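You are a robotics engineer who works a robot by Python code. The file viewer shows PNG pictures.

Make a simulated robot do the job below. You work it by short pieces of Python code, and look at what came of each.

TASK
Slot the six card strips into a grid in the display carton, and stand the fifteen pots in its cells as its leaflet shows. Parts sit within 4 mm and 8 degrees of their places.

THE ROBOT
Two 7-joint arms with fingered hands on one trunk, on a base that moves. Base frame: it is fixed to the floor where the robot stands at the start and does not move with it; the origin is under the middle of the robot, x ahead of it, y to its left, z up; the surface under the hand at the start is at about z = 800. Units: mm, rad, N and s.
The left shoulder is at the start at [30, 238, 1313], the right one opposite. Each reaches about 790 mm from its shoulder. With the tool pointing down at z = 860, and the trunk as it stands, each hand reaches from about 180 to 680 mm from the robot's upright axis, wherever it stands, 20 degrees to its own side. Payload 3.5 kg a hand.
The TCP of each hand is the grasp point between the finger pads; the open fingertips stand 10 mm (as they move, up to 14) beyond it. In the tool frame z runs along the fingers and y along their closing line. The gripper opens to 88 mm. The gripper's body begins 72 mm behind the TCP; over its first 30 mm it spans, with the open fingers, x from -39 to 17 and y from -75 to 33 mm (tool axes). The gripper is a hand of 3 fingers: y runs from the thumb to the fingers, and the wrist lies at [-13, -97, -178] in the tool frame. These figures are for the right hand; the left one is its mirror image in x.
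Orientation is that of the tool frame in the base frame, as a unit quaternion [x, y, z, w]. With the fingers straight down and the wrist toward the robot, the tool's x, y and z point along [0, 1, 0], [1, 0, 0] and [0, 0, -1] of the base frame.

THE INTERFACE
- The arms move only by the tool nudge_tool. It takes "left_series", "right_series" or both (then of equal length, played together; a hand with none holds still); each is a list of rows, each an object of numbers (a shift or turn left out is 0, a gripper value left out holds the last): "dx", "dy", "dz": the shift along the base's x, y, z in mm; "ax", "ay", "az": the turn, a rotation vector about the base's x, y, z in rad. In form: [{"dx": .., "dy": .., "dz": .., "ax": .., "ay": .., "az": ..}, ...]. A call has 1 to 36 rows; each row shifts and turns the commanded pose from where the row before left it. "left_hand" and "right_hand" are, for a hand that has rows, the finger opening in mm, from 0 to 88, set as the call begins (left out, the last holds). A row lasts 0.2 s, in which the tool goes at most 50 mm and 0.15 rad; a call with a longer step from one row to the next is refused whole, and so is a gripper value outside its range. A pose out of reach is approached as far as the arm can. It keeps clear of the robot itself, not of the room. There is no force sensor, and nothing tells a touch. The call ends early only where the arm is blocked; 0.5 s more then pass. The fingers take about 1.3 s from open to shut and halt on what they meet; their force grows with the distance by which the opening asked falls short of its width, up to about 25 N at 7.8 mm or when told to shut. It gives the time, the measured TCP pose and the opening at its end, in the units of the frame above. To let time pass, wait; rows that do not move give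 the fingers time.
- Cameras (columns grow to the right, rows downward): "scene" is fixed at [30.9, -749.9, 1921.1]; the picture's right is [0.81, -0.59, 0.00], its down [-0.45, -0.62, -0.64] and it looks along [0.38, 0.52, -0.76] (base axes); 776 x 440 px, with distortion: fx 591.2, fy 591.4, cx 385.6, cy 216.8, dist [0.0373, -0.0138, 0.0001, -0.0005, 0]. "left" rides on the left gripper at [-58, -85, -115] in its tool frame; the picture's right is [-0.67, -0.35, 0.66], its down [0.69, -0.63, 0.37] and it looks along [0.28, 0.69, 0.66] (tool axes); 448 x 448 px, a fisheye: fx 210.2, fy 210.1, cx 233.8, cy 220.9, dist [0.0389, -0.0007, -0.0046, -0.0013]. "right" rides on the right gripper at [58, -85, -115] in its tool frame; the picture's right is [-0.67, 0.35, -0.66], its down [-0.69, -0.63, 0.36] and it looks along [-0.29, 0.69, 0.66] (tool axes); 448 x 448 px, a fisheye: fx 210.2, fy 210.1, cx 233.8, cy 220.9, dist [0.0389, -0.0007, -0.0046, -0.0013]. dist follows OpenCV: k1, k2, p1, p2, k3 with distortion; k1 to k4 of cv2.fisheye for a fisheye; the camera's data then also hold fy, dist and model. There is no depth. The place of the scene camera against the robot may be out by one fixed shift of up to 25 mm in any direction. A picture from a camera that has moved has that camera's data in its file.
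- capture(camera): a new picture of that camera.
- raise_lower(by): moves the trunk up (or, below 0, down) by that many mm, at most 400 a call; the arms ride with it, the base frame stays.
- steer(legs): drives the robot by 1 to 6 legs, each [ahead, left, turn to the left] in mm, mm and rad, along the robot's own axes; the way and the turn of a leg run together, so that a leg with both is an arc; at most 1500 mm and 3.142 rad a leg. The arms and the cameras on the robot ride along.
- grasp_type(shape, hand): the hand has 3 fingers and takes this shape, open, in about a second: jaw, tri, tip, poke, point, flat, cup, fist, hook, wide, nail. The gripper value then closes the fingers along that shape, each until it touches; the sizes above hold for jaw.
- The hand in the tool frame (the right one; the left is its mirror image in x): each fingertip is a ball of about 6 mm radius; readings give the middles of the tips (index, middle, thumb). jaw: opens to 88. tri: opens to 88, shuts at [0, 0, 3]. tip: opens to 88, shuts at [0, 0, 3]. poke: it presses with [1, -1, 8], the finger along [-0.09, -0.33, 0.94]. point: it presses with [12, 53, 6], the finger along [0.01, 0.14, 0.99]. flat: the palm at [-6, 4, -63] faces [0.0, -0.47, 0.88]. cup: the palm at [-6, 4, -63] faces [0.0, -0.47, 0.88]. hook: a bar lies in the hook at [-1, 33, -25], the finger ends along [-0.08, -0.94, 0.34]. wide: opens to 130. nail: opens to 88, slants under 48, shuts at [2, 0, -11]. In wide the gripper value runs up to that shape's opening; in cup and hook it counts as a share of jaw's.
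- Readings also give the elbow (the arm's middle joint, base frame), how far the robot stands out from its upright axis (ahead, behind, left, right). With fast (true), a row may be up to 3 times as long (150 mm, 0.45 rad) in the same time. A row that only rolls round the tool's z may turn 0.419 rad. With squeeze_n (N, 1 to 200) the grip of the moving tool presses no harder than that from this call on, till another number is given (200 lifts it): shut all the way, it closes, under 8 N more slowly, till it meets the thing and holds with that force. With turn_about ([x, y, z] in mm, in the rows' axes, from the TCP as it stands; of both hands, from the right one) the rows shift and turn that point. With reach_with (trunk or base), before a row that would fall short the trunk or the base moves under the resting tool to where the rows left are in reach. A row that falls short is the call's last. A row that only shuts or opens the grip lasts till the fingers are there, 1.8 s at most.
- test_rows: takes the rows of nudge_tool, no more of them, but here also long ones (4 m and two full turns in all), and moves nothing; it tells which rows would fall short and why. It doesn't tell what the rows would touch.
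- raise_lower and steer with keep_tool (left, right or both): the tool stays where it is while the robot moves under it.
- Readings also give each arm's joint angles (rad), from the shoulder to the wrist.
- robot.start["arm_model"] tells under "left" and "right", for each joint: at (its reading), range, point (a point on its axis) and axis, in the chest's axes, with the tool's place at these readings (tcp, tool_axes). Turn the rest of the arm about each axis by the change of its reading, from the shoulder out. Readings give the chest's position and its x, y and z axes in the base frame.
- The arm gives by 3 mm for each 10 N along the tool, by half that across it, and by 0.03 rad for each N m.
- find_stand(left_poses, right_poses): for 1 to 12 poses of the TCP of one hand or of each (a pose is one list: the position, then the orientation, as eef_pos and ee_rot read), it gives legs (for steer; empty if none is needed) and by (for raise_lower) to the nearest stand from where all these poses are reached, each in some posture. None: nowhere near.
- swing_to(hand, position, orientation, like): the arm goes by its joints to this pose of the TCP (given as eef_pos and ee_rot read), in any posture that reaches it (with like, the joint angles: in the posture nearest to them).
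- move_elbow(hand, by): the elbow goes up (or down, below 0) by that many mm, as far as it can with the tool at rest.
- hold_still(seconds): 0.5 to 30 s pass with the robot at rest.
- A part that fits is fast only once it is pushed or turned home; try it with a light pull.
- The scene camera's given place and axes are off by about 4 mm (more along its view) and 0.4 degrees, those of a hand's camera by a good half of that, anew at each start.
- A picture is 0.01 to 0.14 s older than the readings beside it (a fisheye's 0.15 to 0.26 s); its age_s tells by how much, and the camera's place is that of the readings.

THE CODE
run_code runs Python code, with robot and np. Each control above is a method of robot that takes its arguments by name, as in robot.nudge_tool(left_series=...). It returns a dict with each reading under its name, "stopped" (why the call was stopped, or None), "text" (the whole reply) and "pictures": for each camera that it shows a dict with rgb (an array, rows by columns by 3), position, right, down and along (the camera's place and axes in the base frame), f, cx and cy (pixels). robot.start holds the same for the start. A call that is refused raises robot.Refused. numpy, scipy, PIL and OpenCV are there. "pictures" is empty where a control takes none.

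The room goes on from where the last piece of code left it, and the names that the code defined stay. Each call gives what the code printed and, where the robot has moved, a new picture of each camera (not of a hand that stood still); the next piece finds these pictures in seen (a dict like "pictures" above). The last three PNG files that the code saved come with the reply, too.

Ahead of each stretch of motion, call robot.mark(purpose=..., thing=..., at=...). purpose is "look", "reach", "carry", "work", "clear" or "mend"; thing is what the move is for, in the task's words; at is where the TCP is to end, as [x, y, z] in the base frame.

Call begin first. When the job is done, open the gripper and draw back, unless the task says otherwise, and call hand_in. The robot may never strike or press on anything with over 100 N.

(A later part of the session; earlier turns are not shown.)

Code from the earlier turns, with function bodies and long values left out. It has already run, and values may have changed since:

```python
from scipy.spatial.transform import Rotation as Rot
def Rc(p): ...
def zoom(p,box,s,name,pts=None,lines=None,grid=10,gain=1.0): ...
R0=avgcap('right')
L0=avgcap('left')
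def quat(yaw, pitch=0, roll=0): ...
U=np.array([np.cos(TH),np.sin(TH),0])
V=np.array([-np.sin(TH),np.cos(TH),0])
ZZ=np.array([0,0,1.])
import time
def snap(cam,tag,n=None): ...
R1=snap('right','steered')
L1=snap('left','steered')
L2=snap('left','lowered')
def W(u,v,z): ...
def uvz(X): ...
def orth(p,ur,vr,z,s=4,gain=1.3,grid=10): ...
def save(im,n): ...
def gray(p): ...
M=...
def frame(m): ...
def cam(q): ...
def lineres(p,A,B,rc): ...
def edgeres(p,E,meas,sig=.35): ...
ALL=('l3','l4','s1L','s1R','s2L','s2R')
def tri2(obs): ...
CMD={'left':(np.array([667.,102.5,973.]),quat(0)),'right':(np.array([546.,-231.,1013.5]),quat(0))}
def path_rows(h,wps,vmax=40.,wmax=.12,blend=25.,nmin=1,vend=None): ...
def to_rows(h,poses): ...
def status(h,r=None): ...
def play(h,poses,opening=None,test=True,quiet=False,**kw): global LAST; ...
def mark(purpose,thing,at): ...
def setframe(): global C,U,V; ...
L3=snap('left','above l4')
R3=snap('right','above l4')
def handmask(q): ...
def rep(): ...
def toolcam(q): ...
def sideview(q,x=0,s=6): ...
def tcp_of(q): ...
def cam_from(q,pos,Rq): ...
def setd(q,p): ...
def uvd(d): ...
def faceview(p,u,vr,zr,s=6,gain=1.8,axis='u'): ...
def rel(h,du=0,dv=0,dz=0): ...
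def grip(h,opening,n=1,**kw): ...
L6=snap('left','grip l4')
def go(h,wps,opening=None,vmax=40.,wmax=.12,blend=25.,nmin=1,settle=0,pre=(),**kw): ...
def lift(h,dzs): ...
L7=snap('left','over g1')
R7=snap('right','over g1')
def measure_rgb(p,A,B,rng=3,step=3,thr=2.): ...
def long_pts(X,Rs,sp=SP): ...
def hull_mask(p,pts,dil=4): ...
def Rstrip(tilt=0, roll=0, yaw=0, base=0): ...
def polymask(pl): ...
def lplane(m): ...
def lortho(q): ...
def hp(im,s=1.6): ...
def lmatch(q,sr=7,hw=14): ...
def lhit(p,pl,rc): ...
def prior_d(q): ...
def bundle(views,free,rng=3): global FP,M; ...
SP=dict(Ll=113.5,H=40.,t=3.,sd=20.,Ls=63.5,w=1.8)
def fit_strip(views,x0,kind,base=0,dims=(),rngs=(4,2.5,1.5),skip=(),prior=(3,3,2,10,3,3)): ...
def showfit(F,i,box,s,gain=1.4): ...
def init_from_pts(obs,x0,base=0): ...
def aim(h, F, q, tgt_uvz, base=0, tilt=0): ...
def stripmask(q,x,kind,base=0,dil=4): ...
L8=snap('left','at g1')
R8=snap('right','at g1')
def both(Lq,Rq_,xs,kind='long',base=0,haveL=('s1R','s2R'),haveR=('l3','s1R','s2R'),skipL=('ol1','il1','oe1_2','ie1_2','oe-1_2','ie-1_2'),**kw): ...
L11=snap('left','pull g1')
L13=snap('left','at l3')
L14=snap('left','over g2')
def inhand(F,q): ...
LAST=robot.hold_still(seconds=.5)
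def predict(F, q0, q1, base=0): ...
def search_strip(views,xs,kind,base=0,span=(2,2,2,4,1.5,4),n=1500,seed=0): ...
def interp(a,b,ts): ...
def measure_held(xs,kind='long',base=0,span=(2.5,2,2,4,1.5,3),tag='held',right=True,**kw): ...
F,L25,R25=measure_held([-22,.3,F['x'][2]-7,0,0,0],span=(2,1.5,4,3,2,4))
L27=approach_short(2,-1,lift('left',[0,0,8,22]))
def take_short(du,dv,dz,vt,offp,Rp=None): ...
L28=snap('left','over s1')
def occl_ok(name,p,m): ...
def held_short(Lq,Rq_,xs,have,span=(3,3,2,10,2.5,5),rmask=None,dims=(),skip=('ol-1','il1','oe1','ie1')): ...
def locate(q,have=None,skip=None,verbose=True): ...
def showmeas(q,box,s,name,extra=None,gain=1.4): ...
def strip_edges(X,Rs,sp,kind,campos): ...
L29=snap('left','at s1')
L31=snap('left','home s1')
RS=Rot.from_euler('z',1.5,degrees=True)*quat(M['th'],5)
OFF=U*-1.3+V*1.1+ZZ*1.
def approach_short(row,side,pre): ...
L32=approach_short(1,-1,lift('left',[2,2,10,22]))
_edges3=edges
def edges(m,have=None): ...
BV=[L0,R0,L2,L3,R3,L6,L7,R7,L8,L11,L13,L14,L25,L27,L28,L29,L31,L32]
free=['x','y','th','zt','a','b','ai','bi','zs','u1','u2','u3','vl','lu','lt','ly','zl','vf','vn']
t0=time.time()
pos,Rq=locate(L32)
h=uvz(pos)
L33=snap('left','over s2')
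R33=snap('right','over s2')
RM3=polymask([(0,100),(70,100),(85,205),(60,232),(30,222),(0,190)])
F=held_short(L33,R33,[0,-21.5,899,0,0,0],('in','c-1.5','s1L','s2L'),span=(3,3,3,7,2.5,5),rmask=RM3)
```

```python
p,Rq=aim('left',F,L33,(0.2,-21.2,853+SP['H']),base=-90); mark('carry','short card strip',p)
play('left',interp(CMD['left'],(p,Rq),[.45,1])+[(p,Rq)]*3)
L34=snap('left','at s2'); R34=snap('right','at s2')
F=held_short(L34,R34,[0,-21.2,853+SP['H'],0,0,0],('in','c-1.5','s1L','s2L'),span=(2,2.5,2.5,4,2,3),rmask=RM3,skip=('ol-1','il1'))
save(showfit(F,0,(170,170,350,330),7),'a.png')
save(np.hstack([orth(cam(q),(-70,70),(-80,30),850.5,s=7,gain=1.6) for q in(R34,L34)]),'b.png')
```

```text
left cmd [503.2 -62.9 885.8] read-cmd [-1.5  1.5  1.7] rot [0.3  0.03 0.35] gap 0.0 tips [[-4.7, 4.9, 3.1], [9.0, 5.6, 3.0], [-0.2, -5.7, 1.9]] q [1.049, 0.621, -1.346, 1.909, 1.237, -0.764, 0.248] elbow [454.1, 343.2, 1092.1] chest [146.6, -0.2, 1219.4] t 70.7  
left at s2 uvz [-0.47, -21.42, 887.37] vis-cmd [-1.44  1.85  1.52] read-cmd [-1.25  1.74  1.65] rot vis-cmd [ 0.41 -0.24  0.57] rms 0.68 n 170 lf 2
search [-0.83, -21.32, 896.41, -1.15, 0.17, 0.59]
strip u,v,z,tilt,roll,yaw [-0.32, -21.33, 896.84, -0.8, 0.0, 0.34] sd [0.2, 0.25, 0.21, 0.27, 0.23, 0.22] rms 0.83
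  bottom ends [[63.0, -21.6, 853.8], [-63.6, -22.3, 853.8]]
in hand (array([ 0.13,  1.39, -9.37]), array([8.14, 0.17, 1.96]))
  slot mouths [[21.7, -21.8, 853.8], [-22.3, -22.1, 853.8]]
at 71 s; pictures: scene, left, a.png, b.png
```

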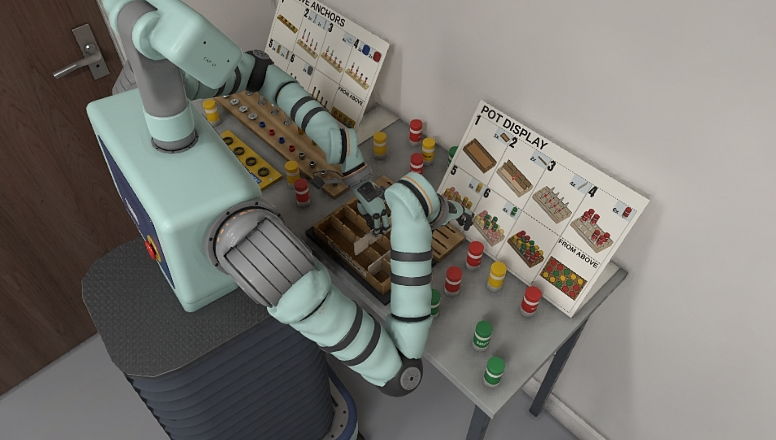

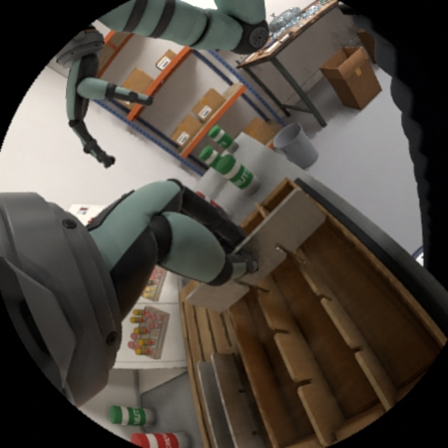

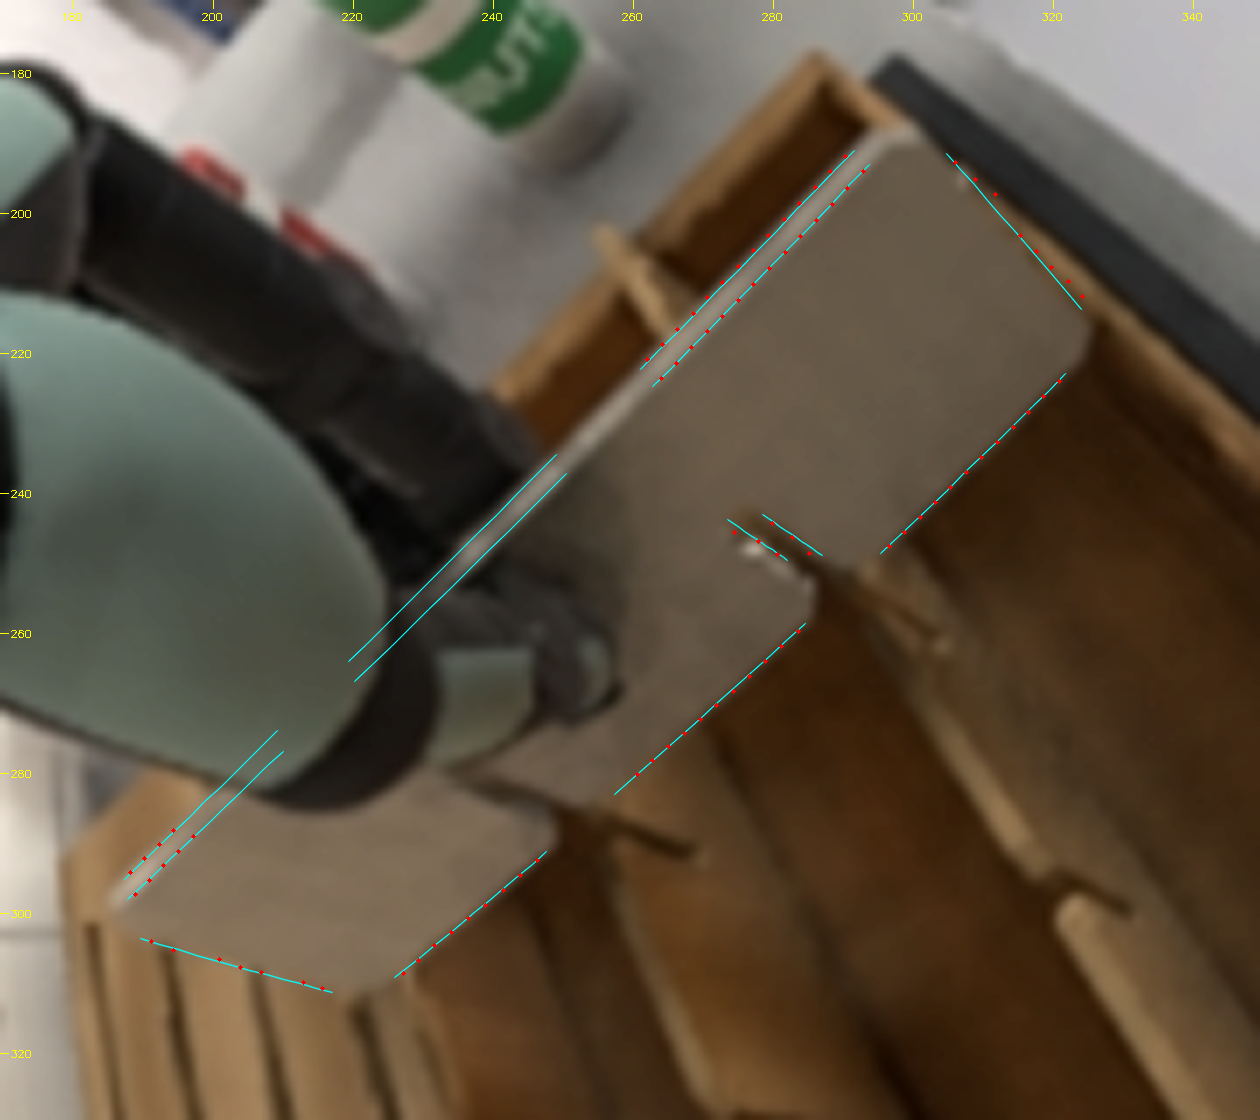

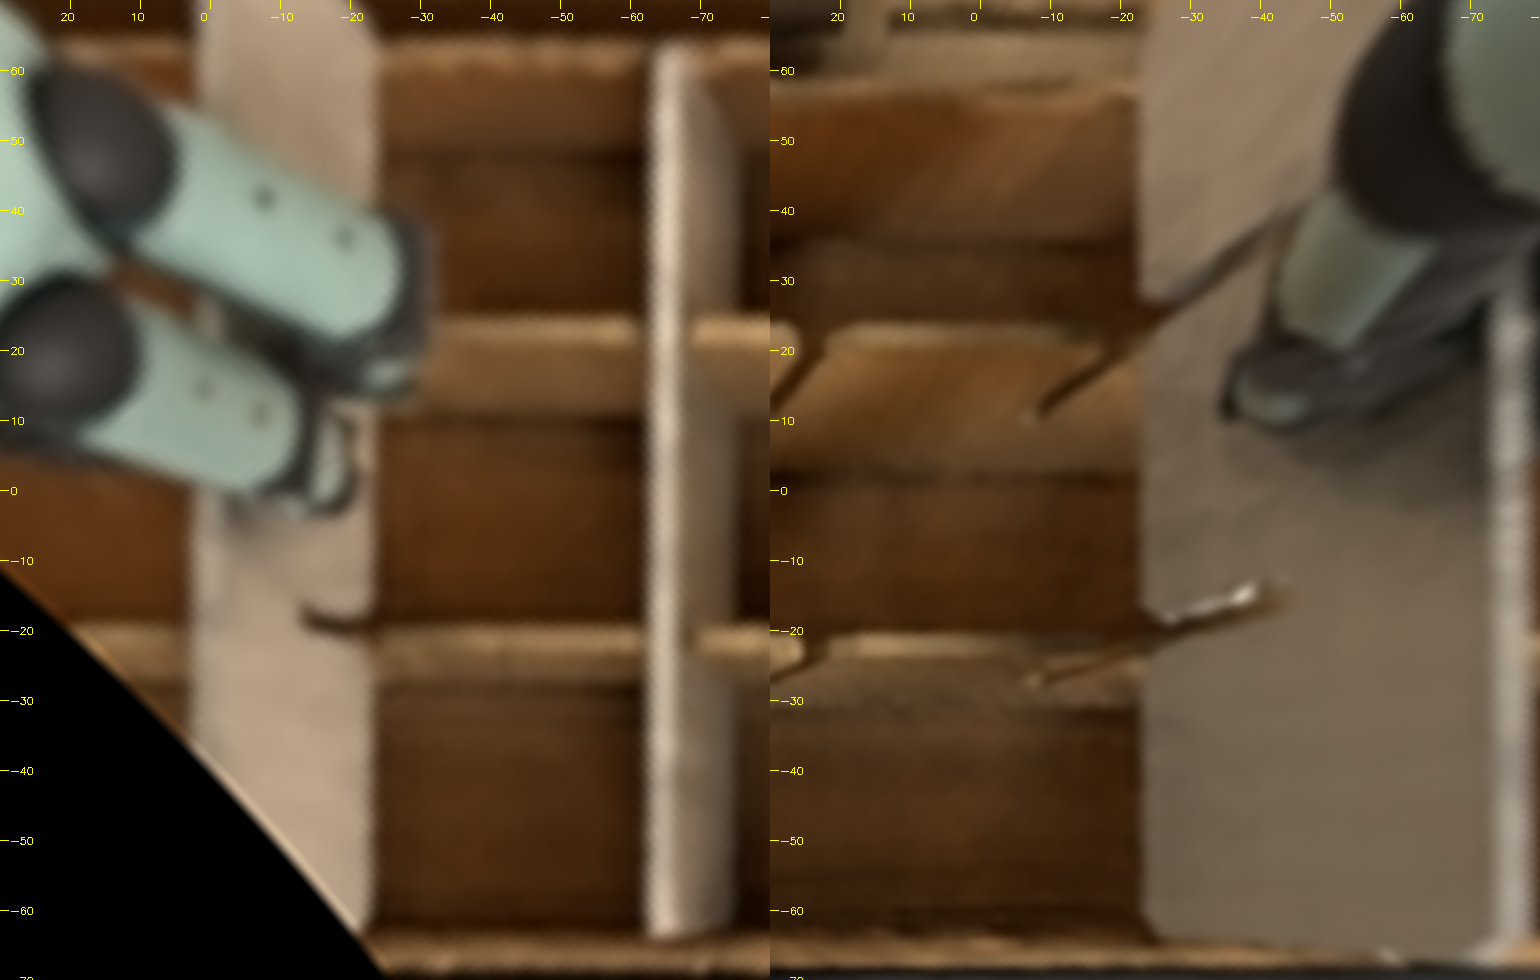

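```python
p,Rq=aim('left',F,L34,(0.1,-20.9,F['x'][2]),base=-90,tilt=0); mark('work','short card strip',p-ZZ*47)
play('left',[(p-ZZ*d,Rq) for d in(1,4,7,11,15,19,19,19)])
L35=snap('left','in s2')
save(np.hstack([zoom(q,(170,160,350,340),5,None,gain=1.6,grid=20) for q in (L34,L35)]),'a.png')
```

```text
left cmd [503.5 -62.3 866.8] read-cmd [-2.2  3.7  1.1] rot [0.19 0.15 0.21] gap 0.0 tips [[-4.7, 4.9, 3.1], [9.0, 5.6, 3.0], [-0.2, -5.7, 1.9]] q [1.033, 0.604, -1.37, 1.862, 1.241, -0.738, 0.195] elbow [449.7, 340.7, 1084.9] chest [146.3, -0.2, 1219.4] t 72.4
at 72 s; pictures: scene, left, a.png
```

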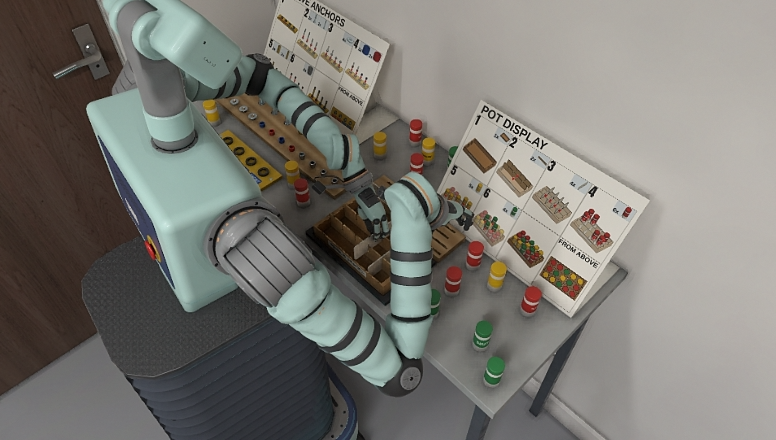

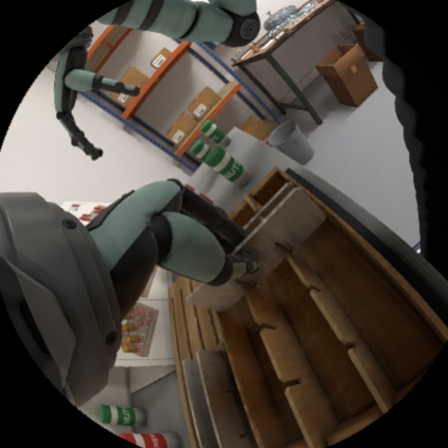

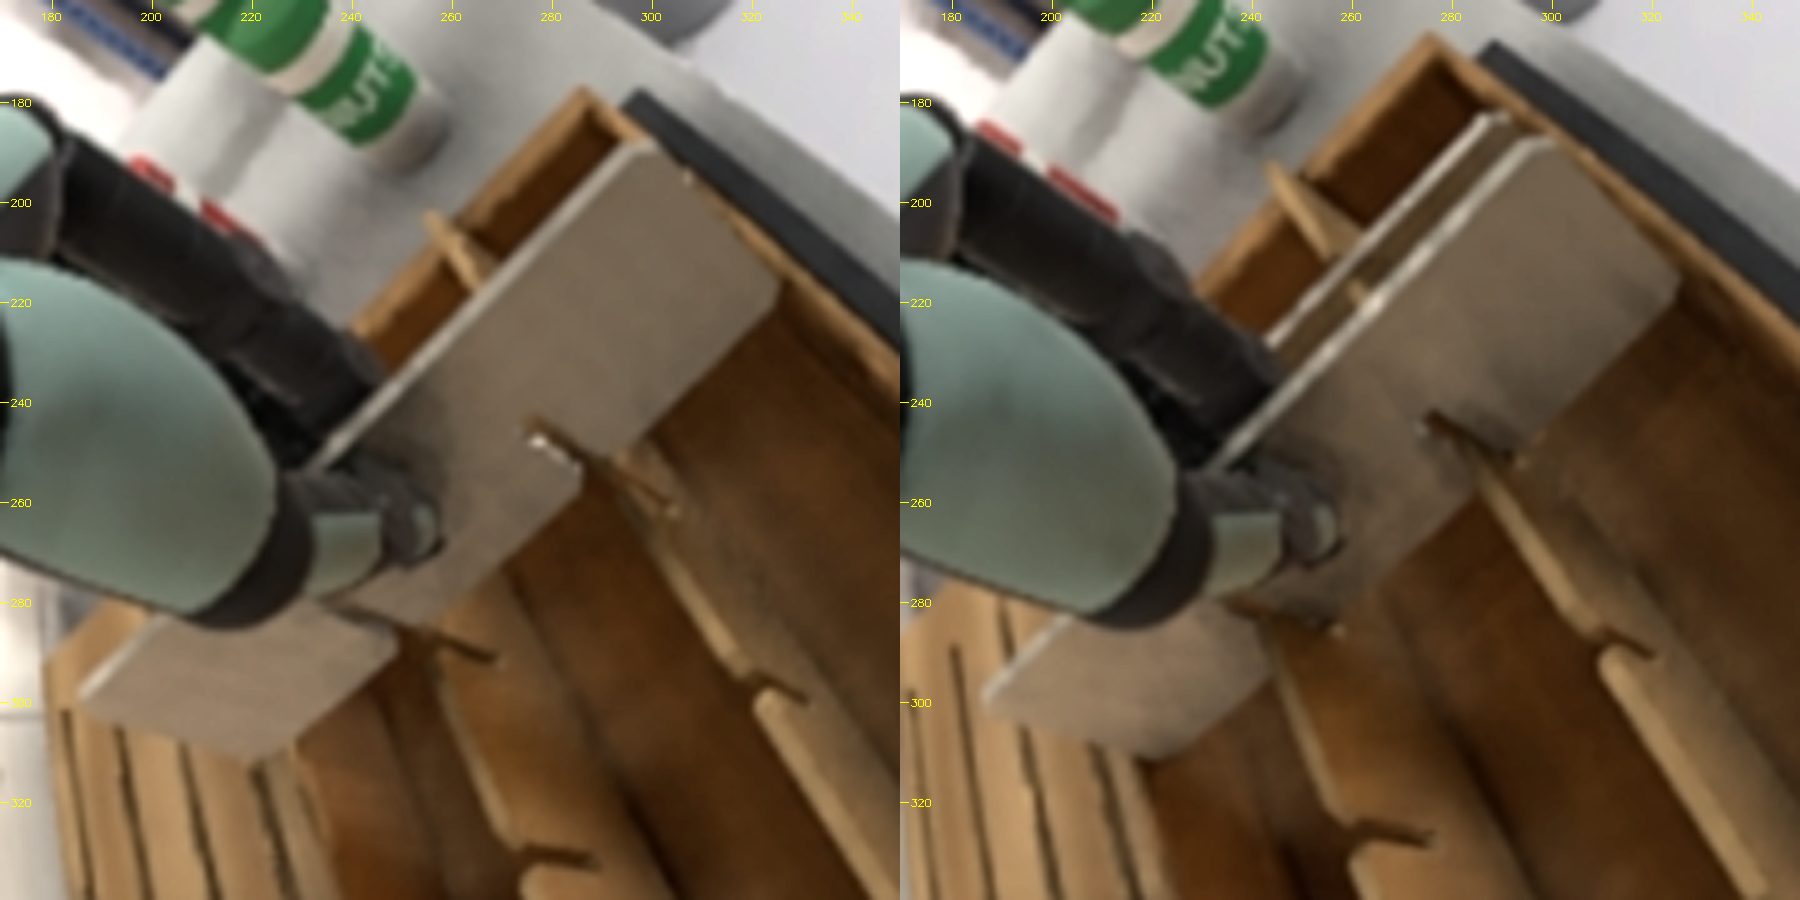

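```python
play('left',lift('left',[-6,-14,-21,-26,-30,-30,-30]))
L36=snap('left','home s2')
save(zoom(L36,(160,140,380,360),5,None,gain=1.7,grid=20),'a.png')
```

```text
left cmd [503.5 -62.3 836.8] read-cmd [-1.   2.6  4.1] rot [0.19 0.15 0.21] gap 0.0 tips [[-4.7, 4.9, 3.1], [9.0, 5.6, 3.0], [-0.2, -5.7, 1.9]] q [0.99, 0.574, -1.393, 1.796, 1.213, -0.688, 0.133] elbow [444.0, 334.1, 1075.9] chest [147.4, -0.8, 1220.5] t 73.9
at 74 s; pictures: scene, left, a.png
```

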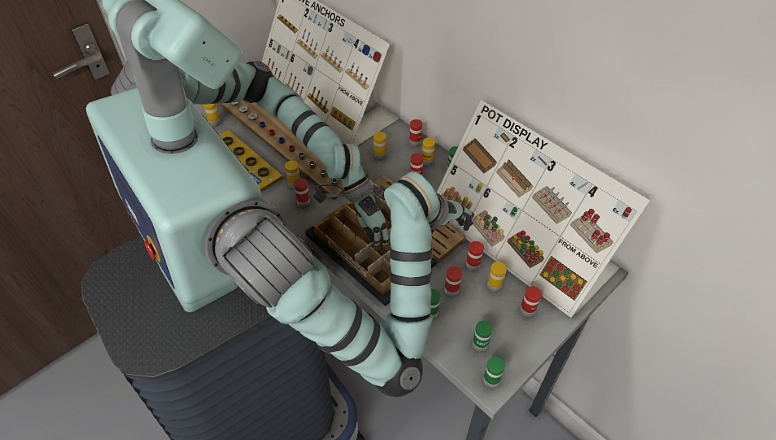

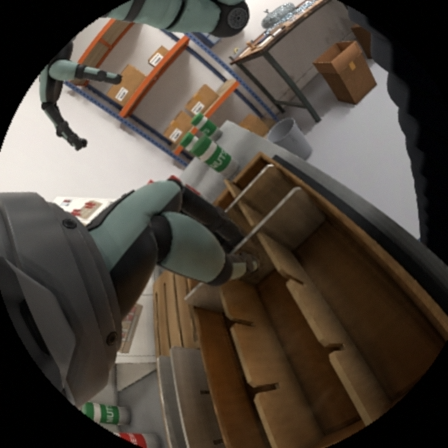

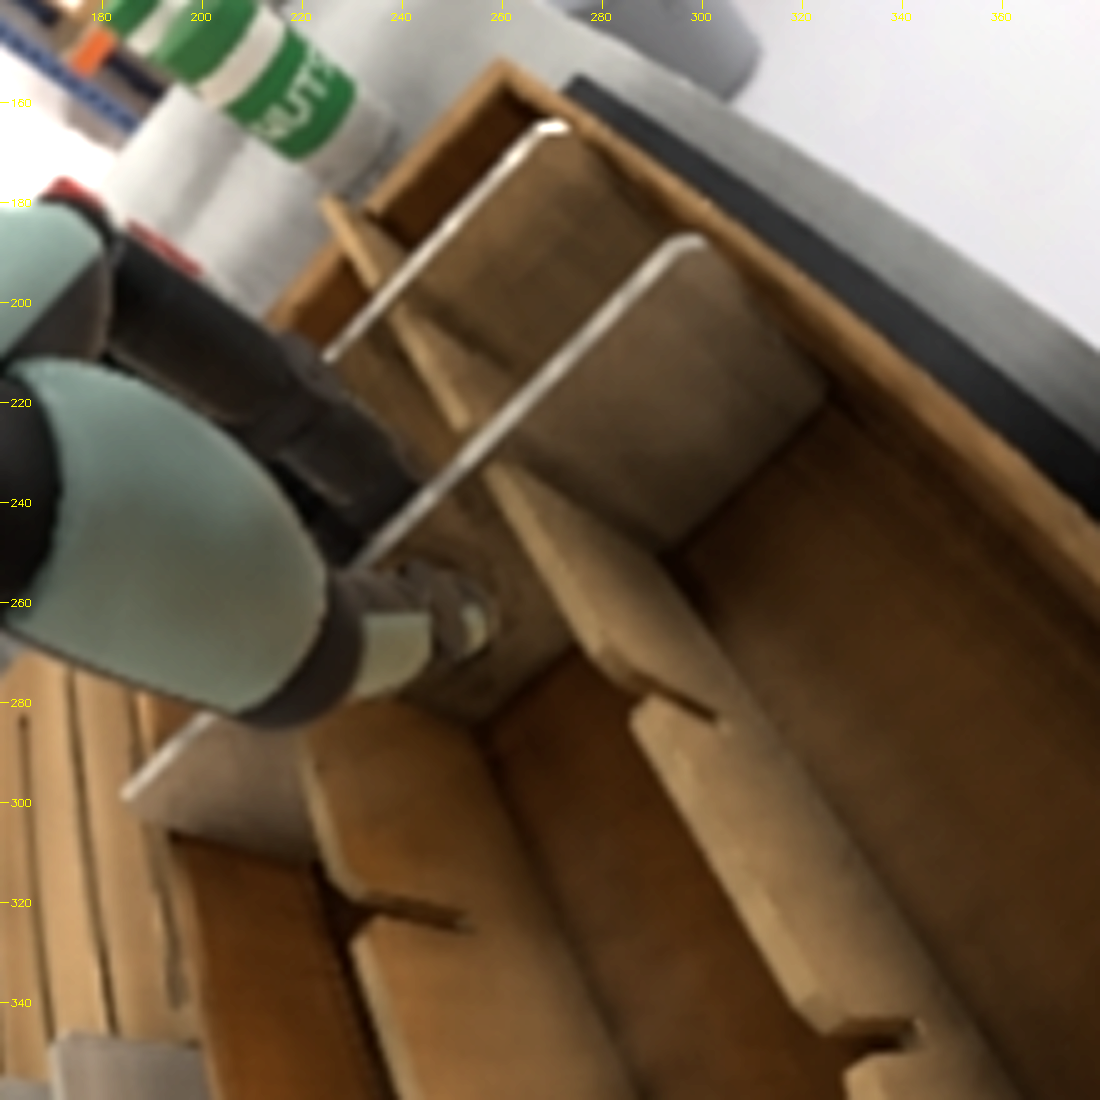

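```python
RS=quat(M['th'],7); RP=Rot.from_euler('z',-90,degrees=True)*RS
OFF=U*-.9+V*1.2+ZZ*1.2
mark('clear','short card strip',rel('left',dz=30))
L37=approach_short(1,1,lift('left',[2,2,10,22]))
pos,Rq=locate(L37,have=('in','c-1.5','c-0.5','s1L','s2L'),skip=('LN','KN','LF','KF'))
showmeas(L37,(100,90,448,448),3,'a.png');
```

```text
left cmd [589.2  39.4 859.8] read-cmd [-1.1  3.5  1.2] rot [-0.1   0.08  0.1 ] gap 9.0 tips [[-5.1, 11.8, 2.1], [9.2, 10.7, 3.4], [0.0, -11.0, 2.3]] q [0.532, 0.302, -0.902, 1.895, 0.489, -1.983, 1.834] elbow [343.7, 291.3, 965.3] chest [147.4, -1.3, 1221.0] t 78.2  
left at short uvz [100.14, 69.49, 860.3] vis-cmd [-0.3   3.39  0.5 ] read-cmd [-0.62  3.6   1.2 ] rot vis-cmd [-0.09  0.15  0.24] rms 0.50 n 185 lf 13
at 78 s; pictures: scene, left, a.png
```

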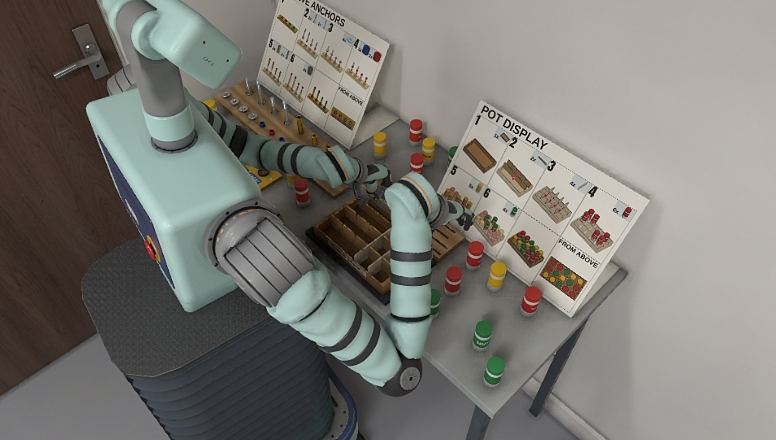

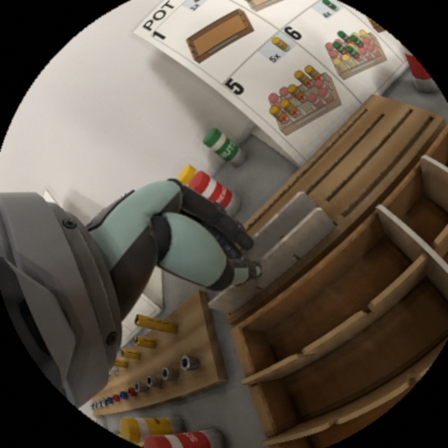

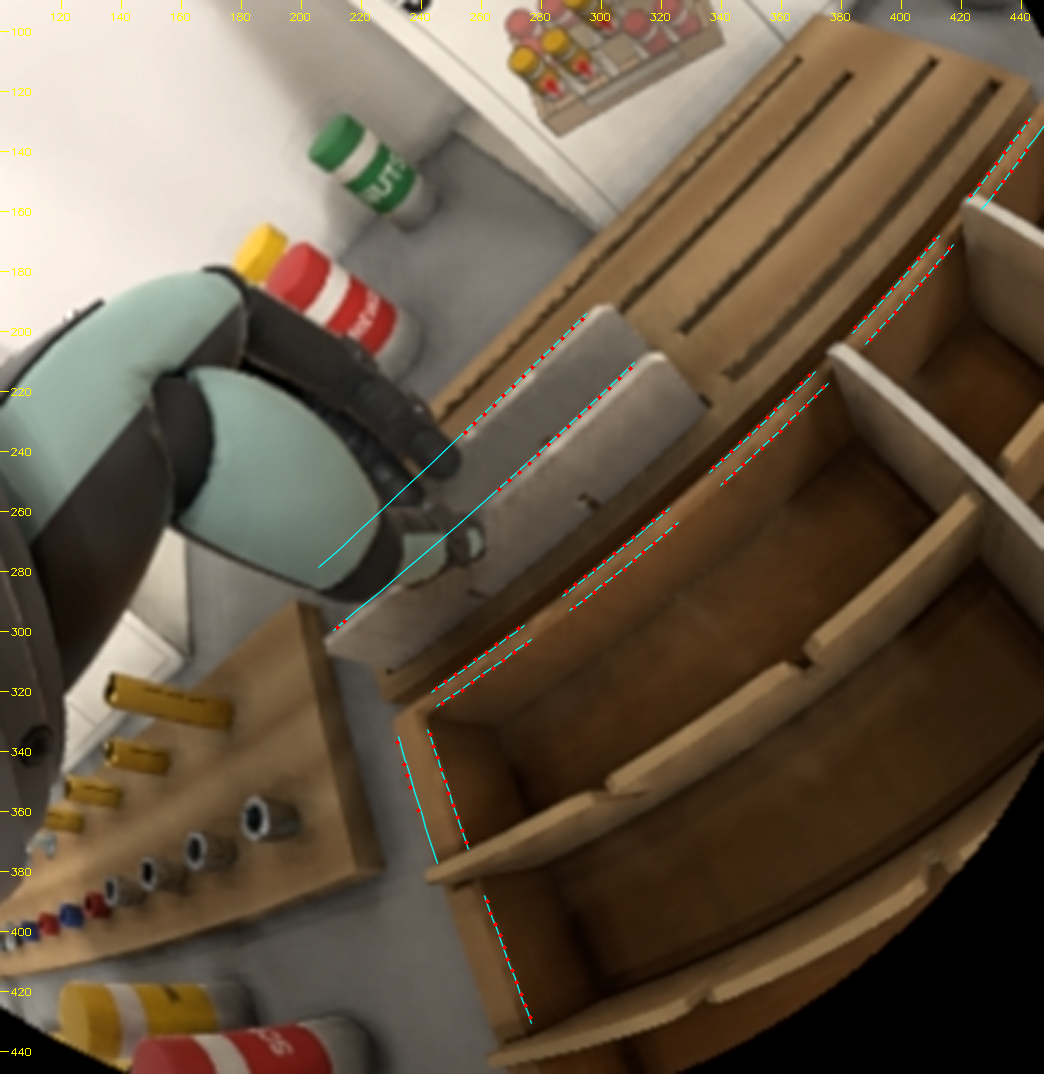

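```python
h=uvz(pos)
take_short(M['u1']-.8-h[0],0,M['zs']-7.5-h[2],23.1,U*(-1+1.4)+V*(1.2-2.2)+ZZ*(-9.5))
L38=snap('left','over s3'); R38=snap('right','over s3')
F=held_short(L38,None,[0,23,899,0,0,0],('in','c-1.5','c-0.5','s2L'),span=(3,3,3,7,2.5,5),skip=('ol-1','il1'))
save(showfit(F,0,(170,170,350,330),7),'a.png'); showmeas(L38,(160,150,448,448),4,'c.png');
R38['d']=R8['d']+np.r_[Rc(R38)@(R8['position']-R38['position']),Rot.from_matrix(Rc(R38)@Rc(R8).T).as_rotvec()]
zoom(cam(R38),(0,120,120,280),7,'b.png',lines=list(strip_edges(F['X'],F['Rs'],SP,'short',cam(R38)['position']).values()),gain=1.4);
```

```text
left cmd [588.3  39.3 836.9] read-cmd [-1.8  2.7  2.3] rot [-0.26  0.07  0.09] gap 0.9 tips [[-5.1, 5.4, 3.2], [8.8, 6.1, 2.8], [0.3, -5.6, 2.6]] q [0.524, 0.311, -0.942, 1.847, 0.435, -1.902, 1.841] elbow [344.0, 294.7, 962.4] chest [147.4, -1.5, 1219.2] t 80.4  
left cmd [496.3 -18.1 889.5] read-cmd [-2.7  4.1  1.7] rot [ 0.12 -0.2  -0.08] gap 0.9 tips [[-5.1, 5.4, 3.2], [9.8, 4.7, 2.4], [0.3, -5.6, 2.6]] q [0.894, 0.723, -1.199, 2.037, 1.26, -0.929, 0.232] elbow [423.6, 383.8, 1075.9] chest [147.9, 0.2, 1220.0] t 84.9  
left over s3 uvz [-1.73, 25.17, 890.31] vis-cmd [-2.13  3.07  0.81] read-cmd [-2.09  4.44  1.7 ] rot vis-cmd [ 0.34 -0.03  0.17] rms 1.00 n 171 lf 0
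search [-0.57, 24.65, 898.93, 0.32, -0.96, 0.76]
strip u,v,z,tilt,roll,yaw [-0.32, 24.28, 898.71, -0.36, -0.86, 0.68] sd [0.19, 0.53, 0.49, 0.34, 0.4, 0.37] rms 0.50
  bottom ends [[62.3, 24.8, 854.8], [-64.3, 23.3, 856.7]]
in hand (array([ 1.41,  1.86, -8.24]), array([ 6.3 , -0.89,  0.51]))
  slot mouths [[21.0, 24.3, 855.4], [-23.0, 23.8, 856.0]]
at 85 s; pictures: scene, left, a.png, c.png, b.png
```

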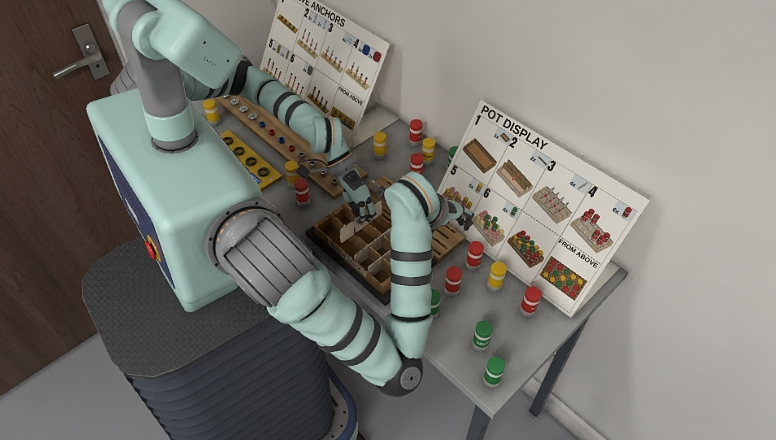

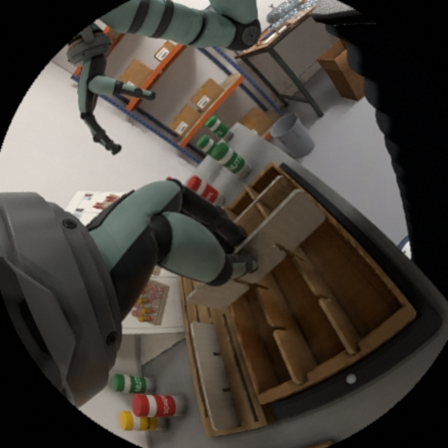

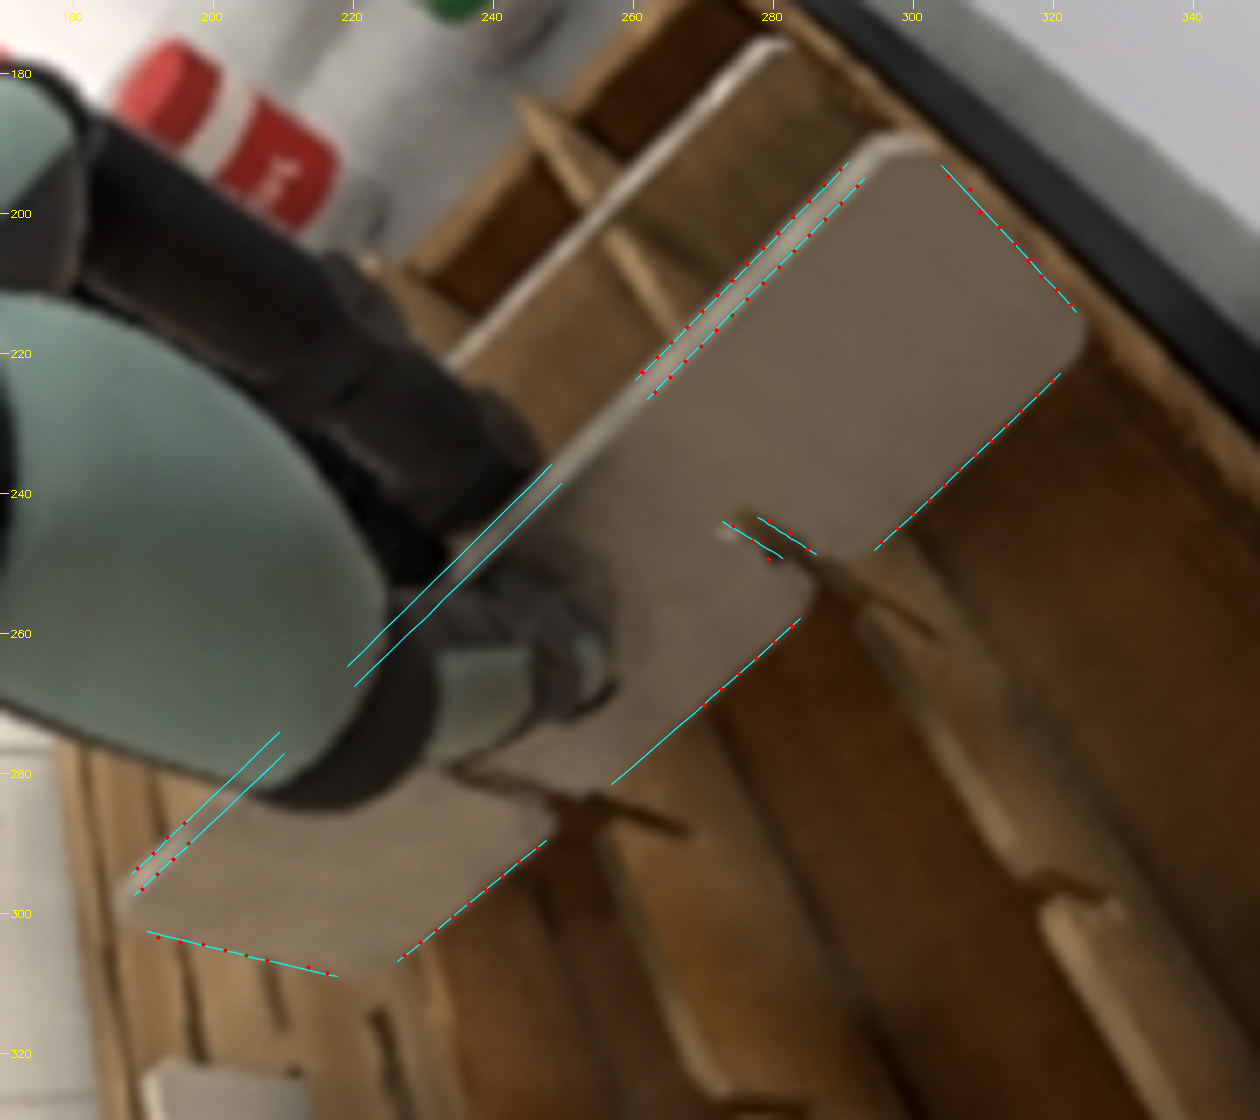

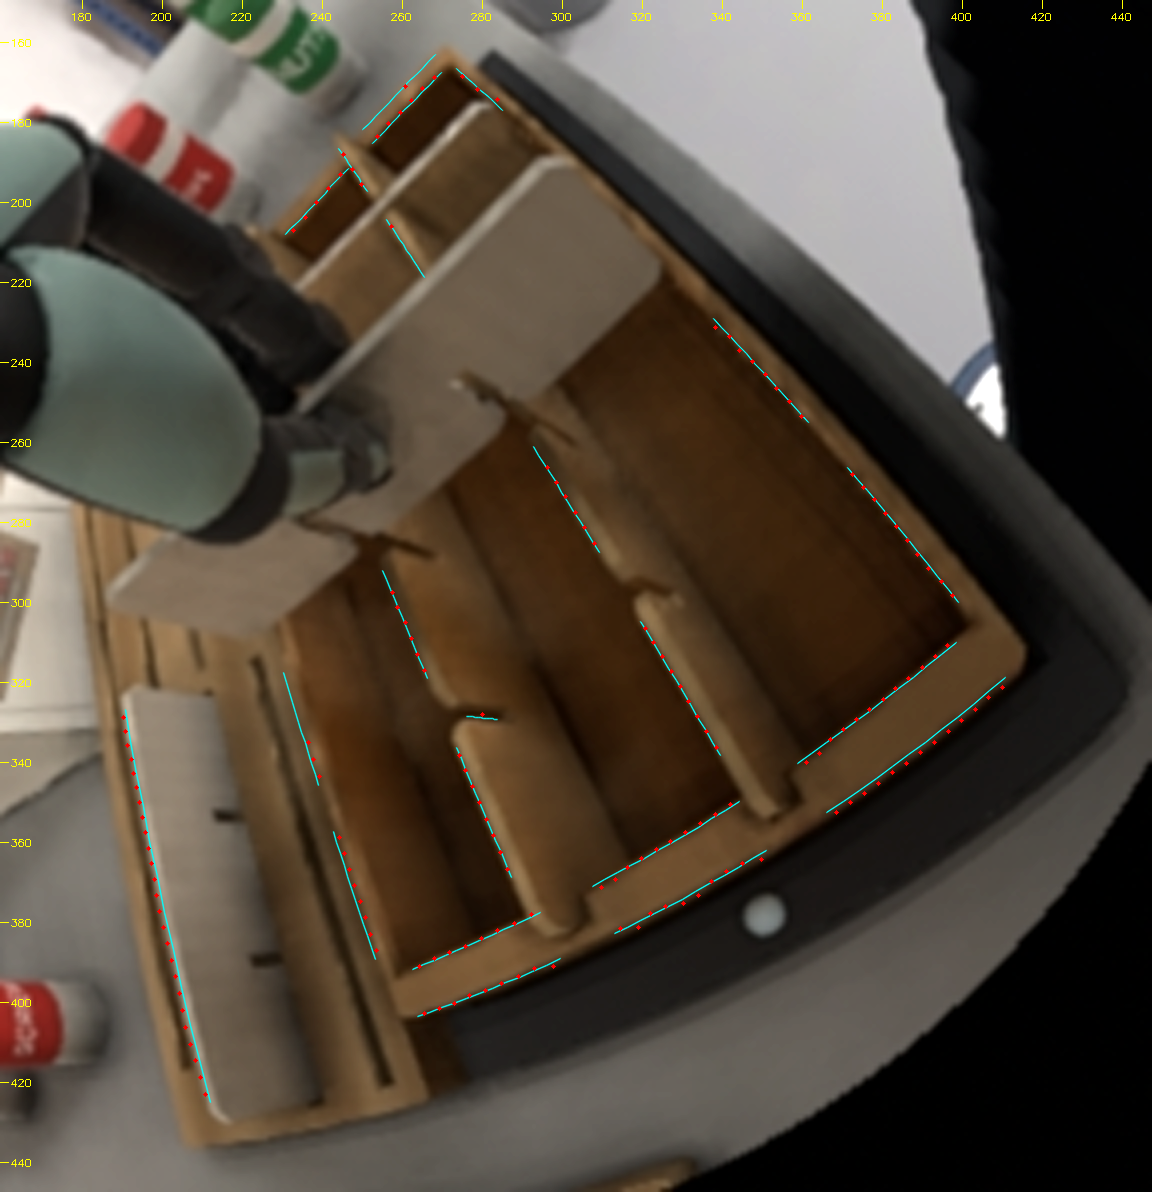

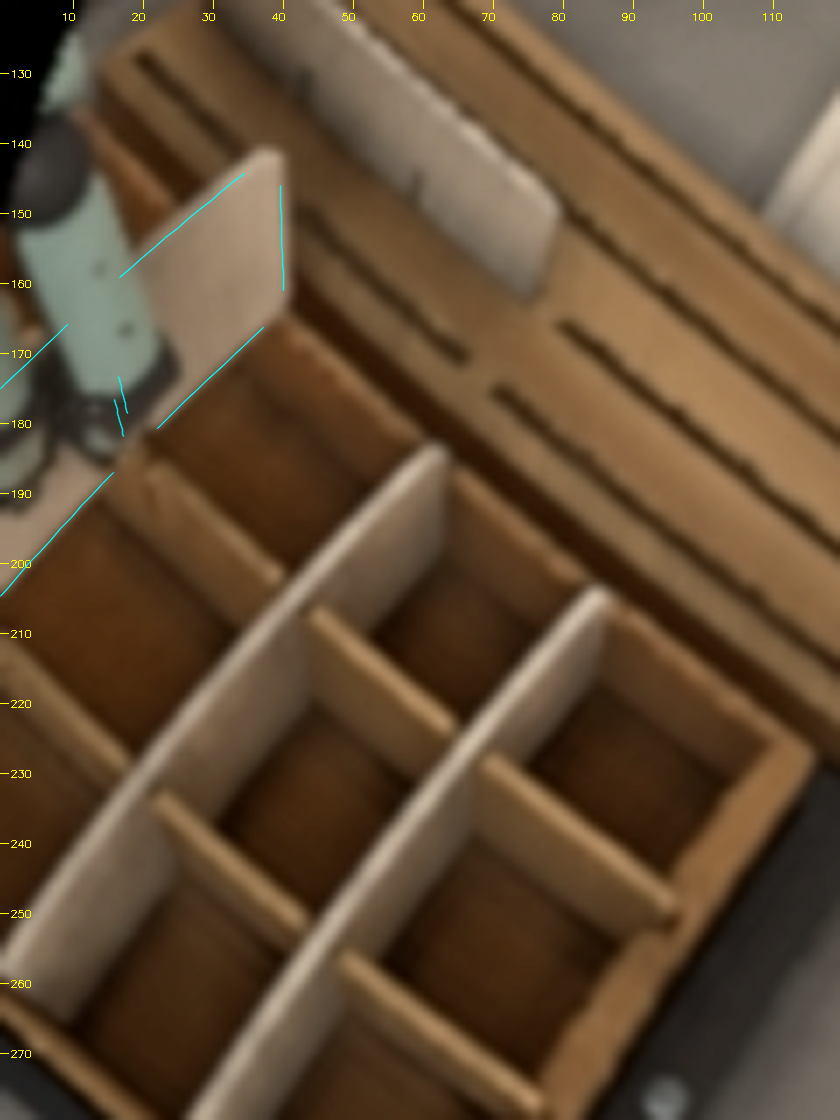

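```python
p,Rq=aim('left',F,L38,(0.2,22.8,F['x'][2]),base=-90,tilt=0); mark('work','short card strip',p-ZZ*50)
play('left',[(p-ZZ*d,Rq) for d in(1,3.5,6,9,13,17,21,21,21)])
L39=snap('left','in s3')
save(np.hstack([zoom(q,(170,160,350,340),5,None,gain=1.6,grid=20) for q in (L38,L39)]),'a.png')
```

```text
left cmd [497.1 -19.4 868.5] read-cmd [-1.1  2.9  0.3] rot [ 0.05 -0.1  -0.16] gap 0.8 tips [[-5.1, 5.4, 3.2], [8.9, 5.3, 3.2], [0.3, -5.6, 2.6]] q [0.867, 0.696, -1.222, 1.988, 1.227, -0.897, 0.175] elbow [418.0, 379.7, 1069.0] chest [147.8, 0.2, 1220.0] t 87.0
at 87 s; pictures: scene, left, a.png
```

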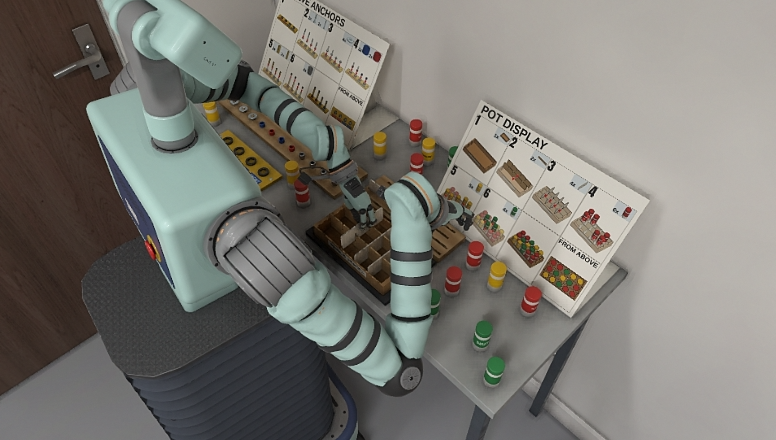

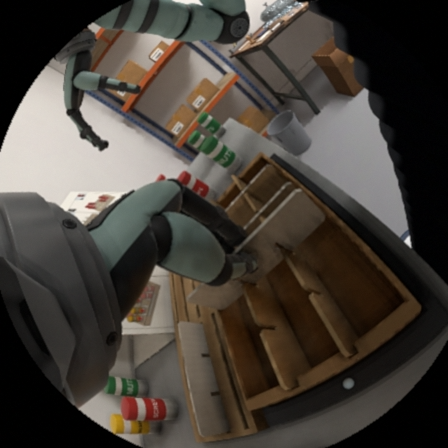

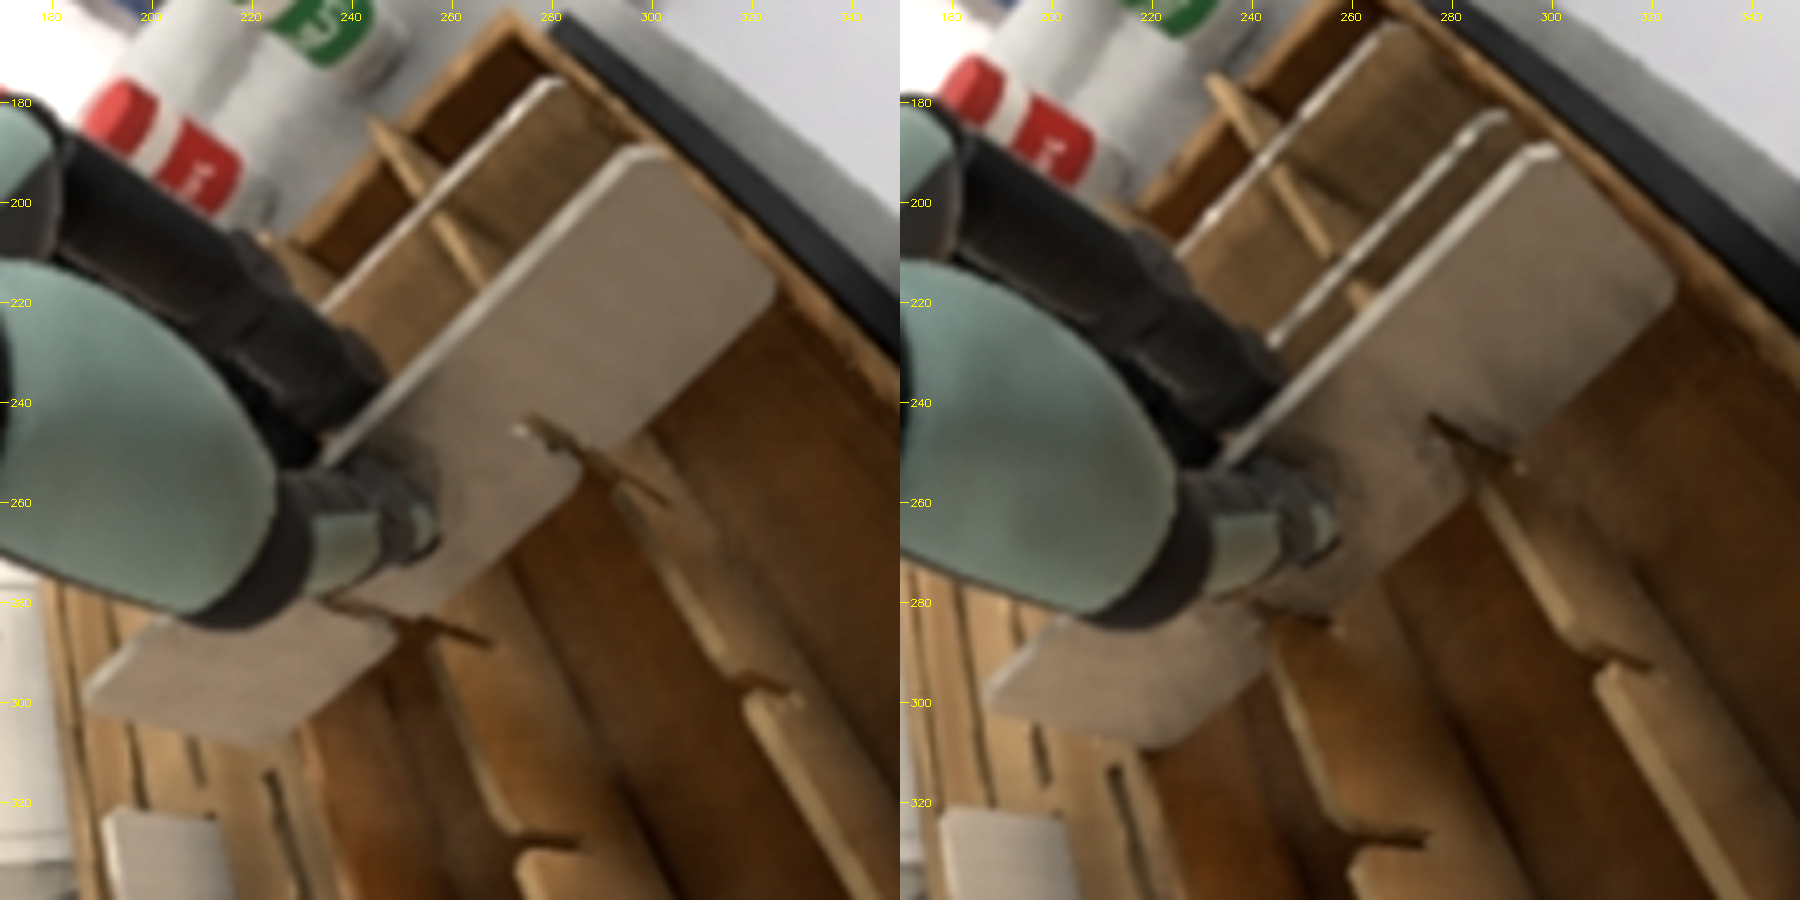

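```python
play('left',lift('left',[-6,-14,-21,-26,-30,-30,-30]))
L40=snap('left','home s3')
save(zoom(L40,(160,140,380,360),5,None,gain=1.7,grid=20),'b.png')
dz=LAST['left_eef_pos'][2]-CMD['left'][0][2]; print(dz)
if 1.5<dz<5.5:
    mark('clear','short card strip',rel('left',dz=30)); OFF=U*-.4+V*2.5+ZZ*1.
    L41=approach_short(2,1,lift('left',[2,2,10,22]))
    pos,Rq=locate(L41,have=('in','c-1.5','c-0.5','c0.5','s2L'),skip=('LN','KN','LF','KF'))
    showmeas(L41,(100,90,448,448),3,'a.png')
```

```text
left cmd [497.1 -19.4 838.5] read-cmd [-2.7  2.8  4. ] rot [-0.07 -0.1  -0.16] gap 0.8 tips [[-5.1, 5.4, 3.2], [8.9, 5.3, 3.2], [0.7, -5.7, 1.6]] q [0.826, 0.67, -1.244, 1.918, 1.194, -0.838, 0.103] elbow [409.2, 370.9, 1050.5] chest [146.6, -0.0, 1220.2] t 88.5  
4.014560122380772
left cmd [613.   41.5 860. ] read-cmd [-3.1  3.3  1.9] rot [0.3  0.03 0.29] gap 10.9 tips [[-4.8, 11.2, 3.4], [9.5, 11.0, 3.0], [0.6, -12.3, 1.9]] q [0.522, 0.248, -0.813, 1.829, 0.431, -1.918, 1.707] elbow [346.6, 279.1, 960.9] chest [147.5, -1.4, 1219.7] t 92.8  
left at short uvz [123.13, 68.56, 860.96] vis-cmd [-1.12  3.76  0.96] read-cmd [-2.57  3.74  1.9 ] rot vis-cmd [ 0.26 -0.01  0.33] rms 0.42 n 144 lf 12
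at 93 s; pictures: scene, left, b.png, a.png
```

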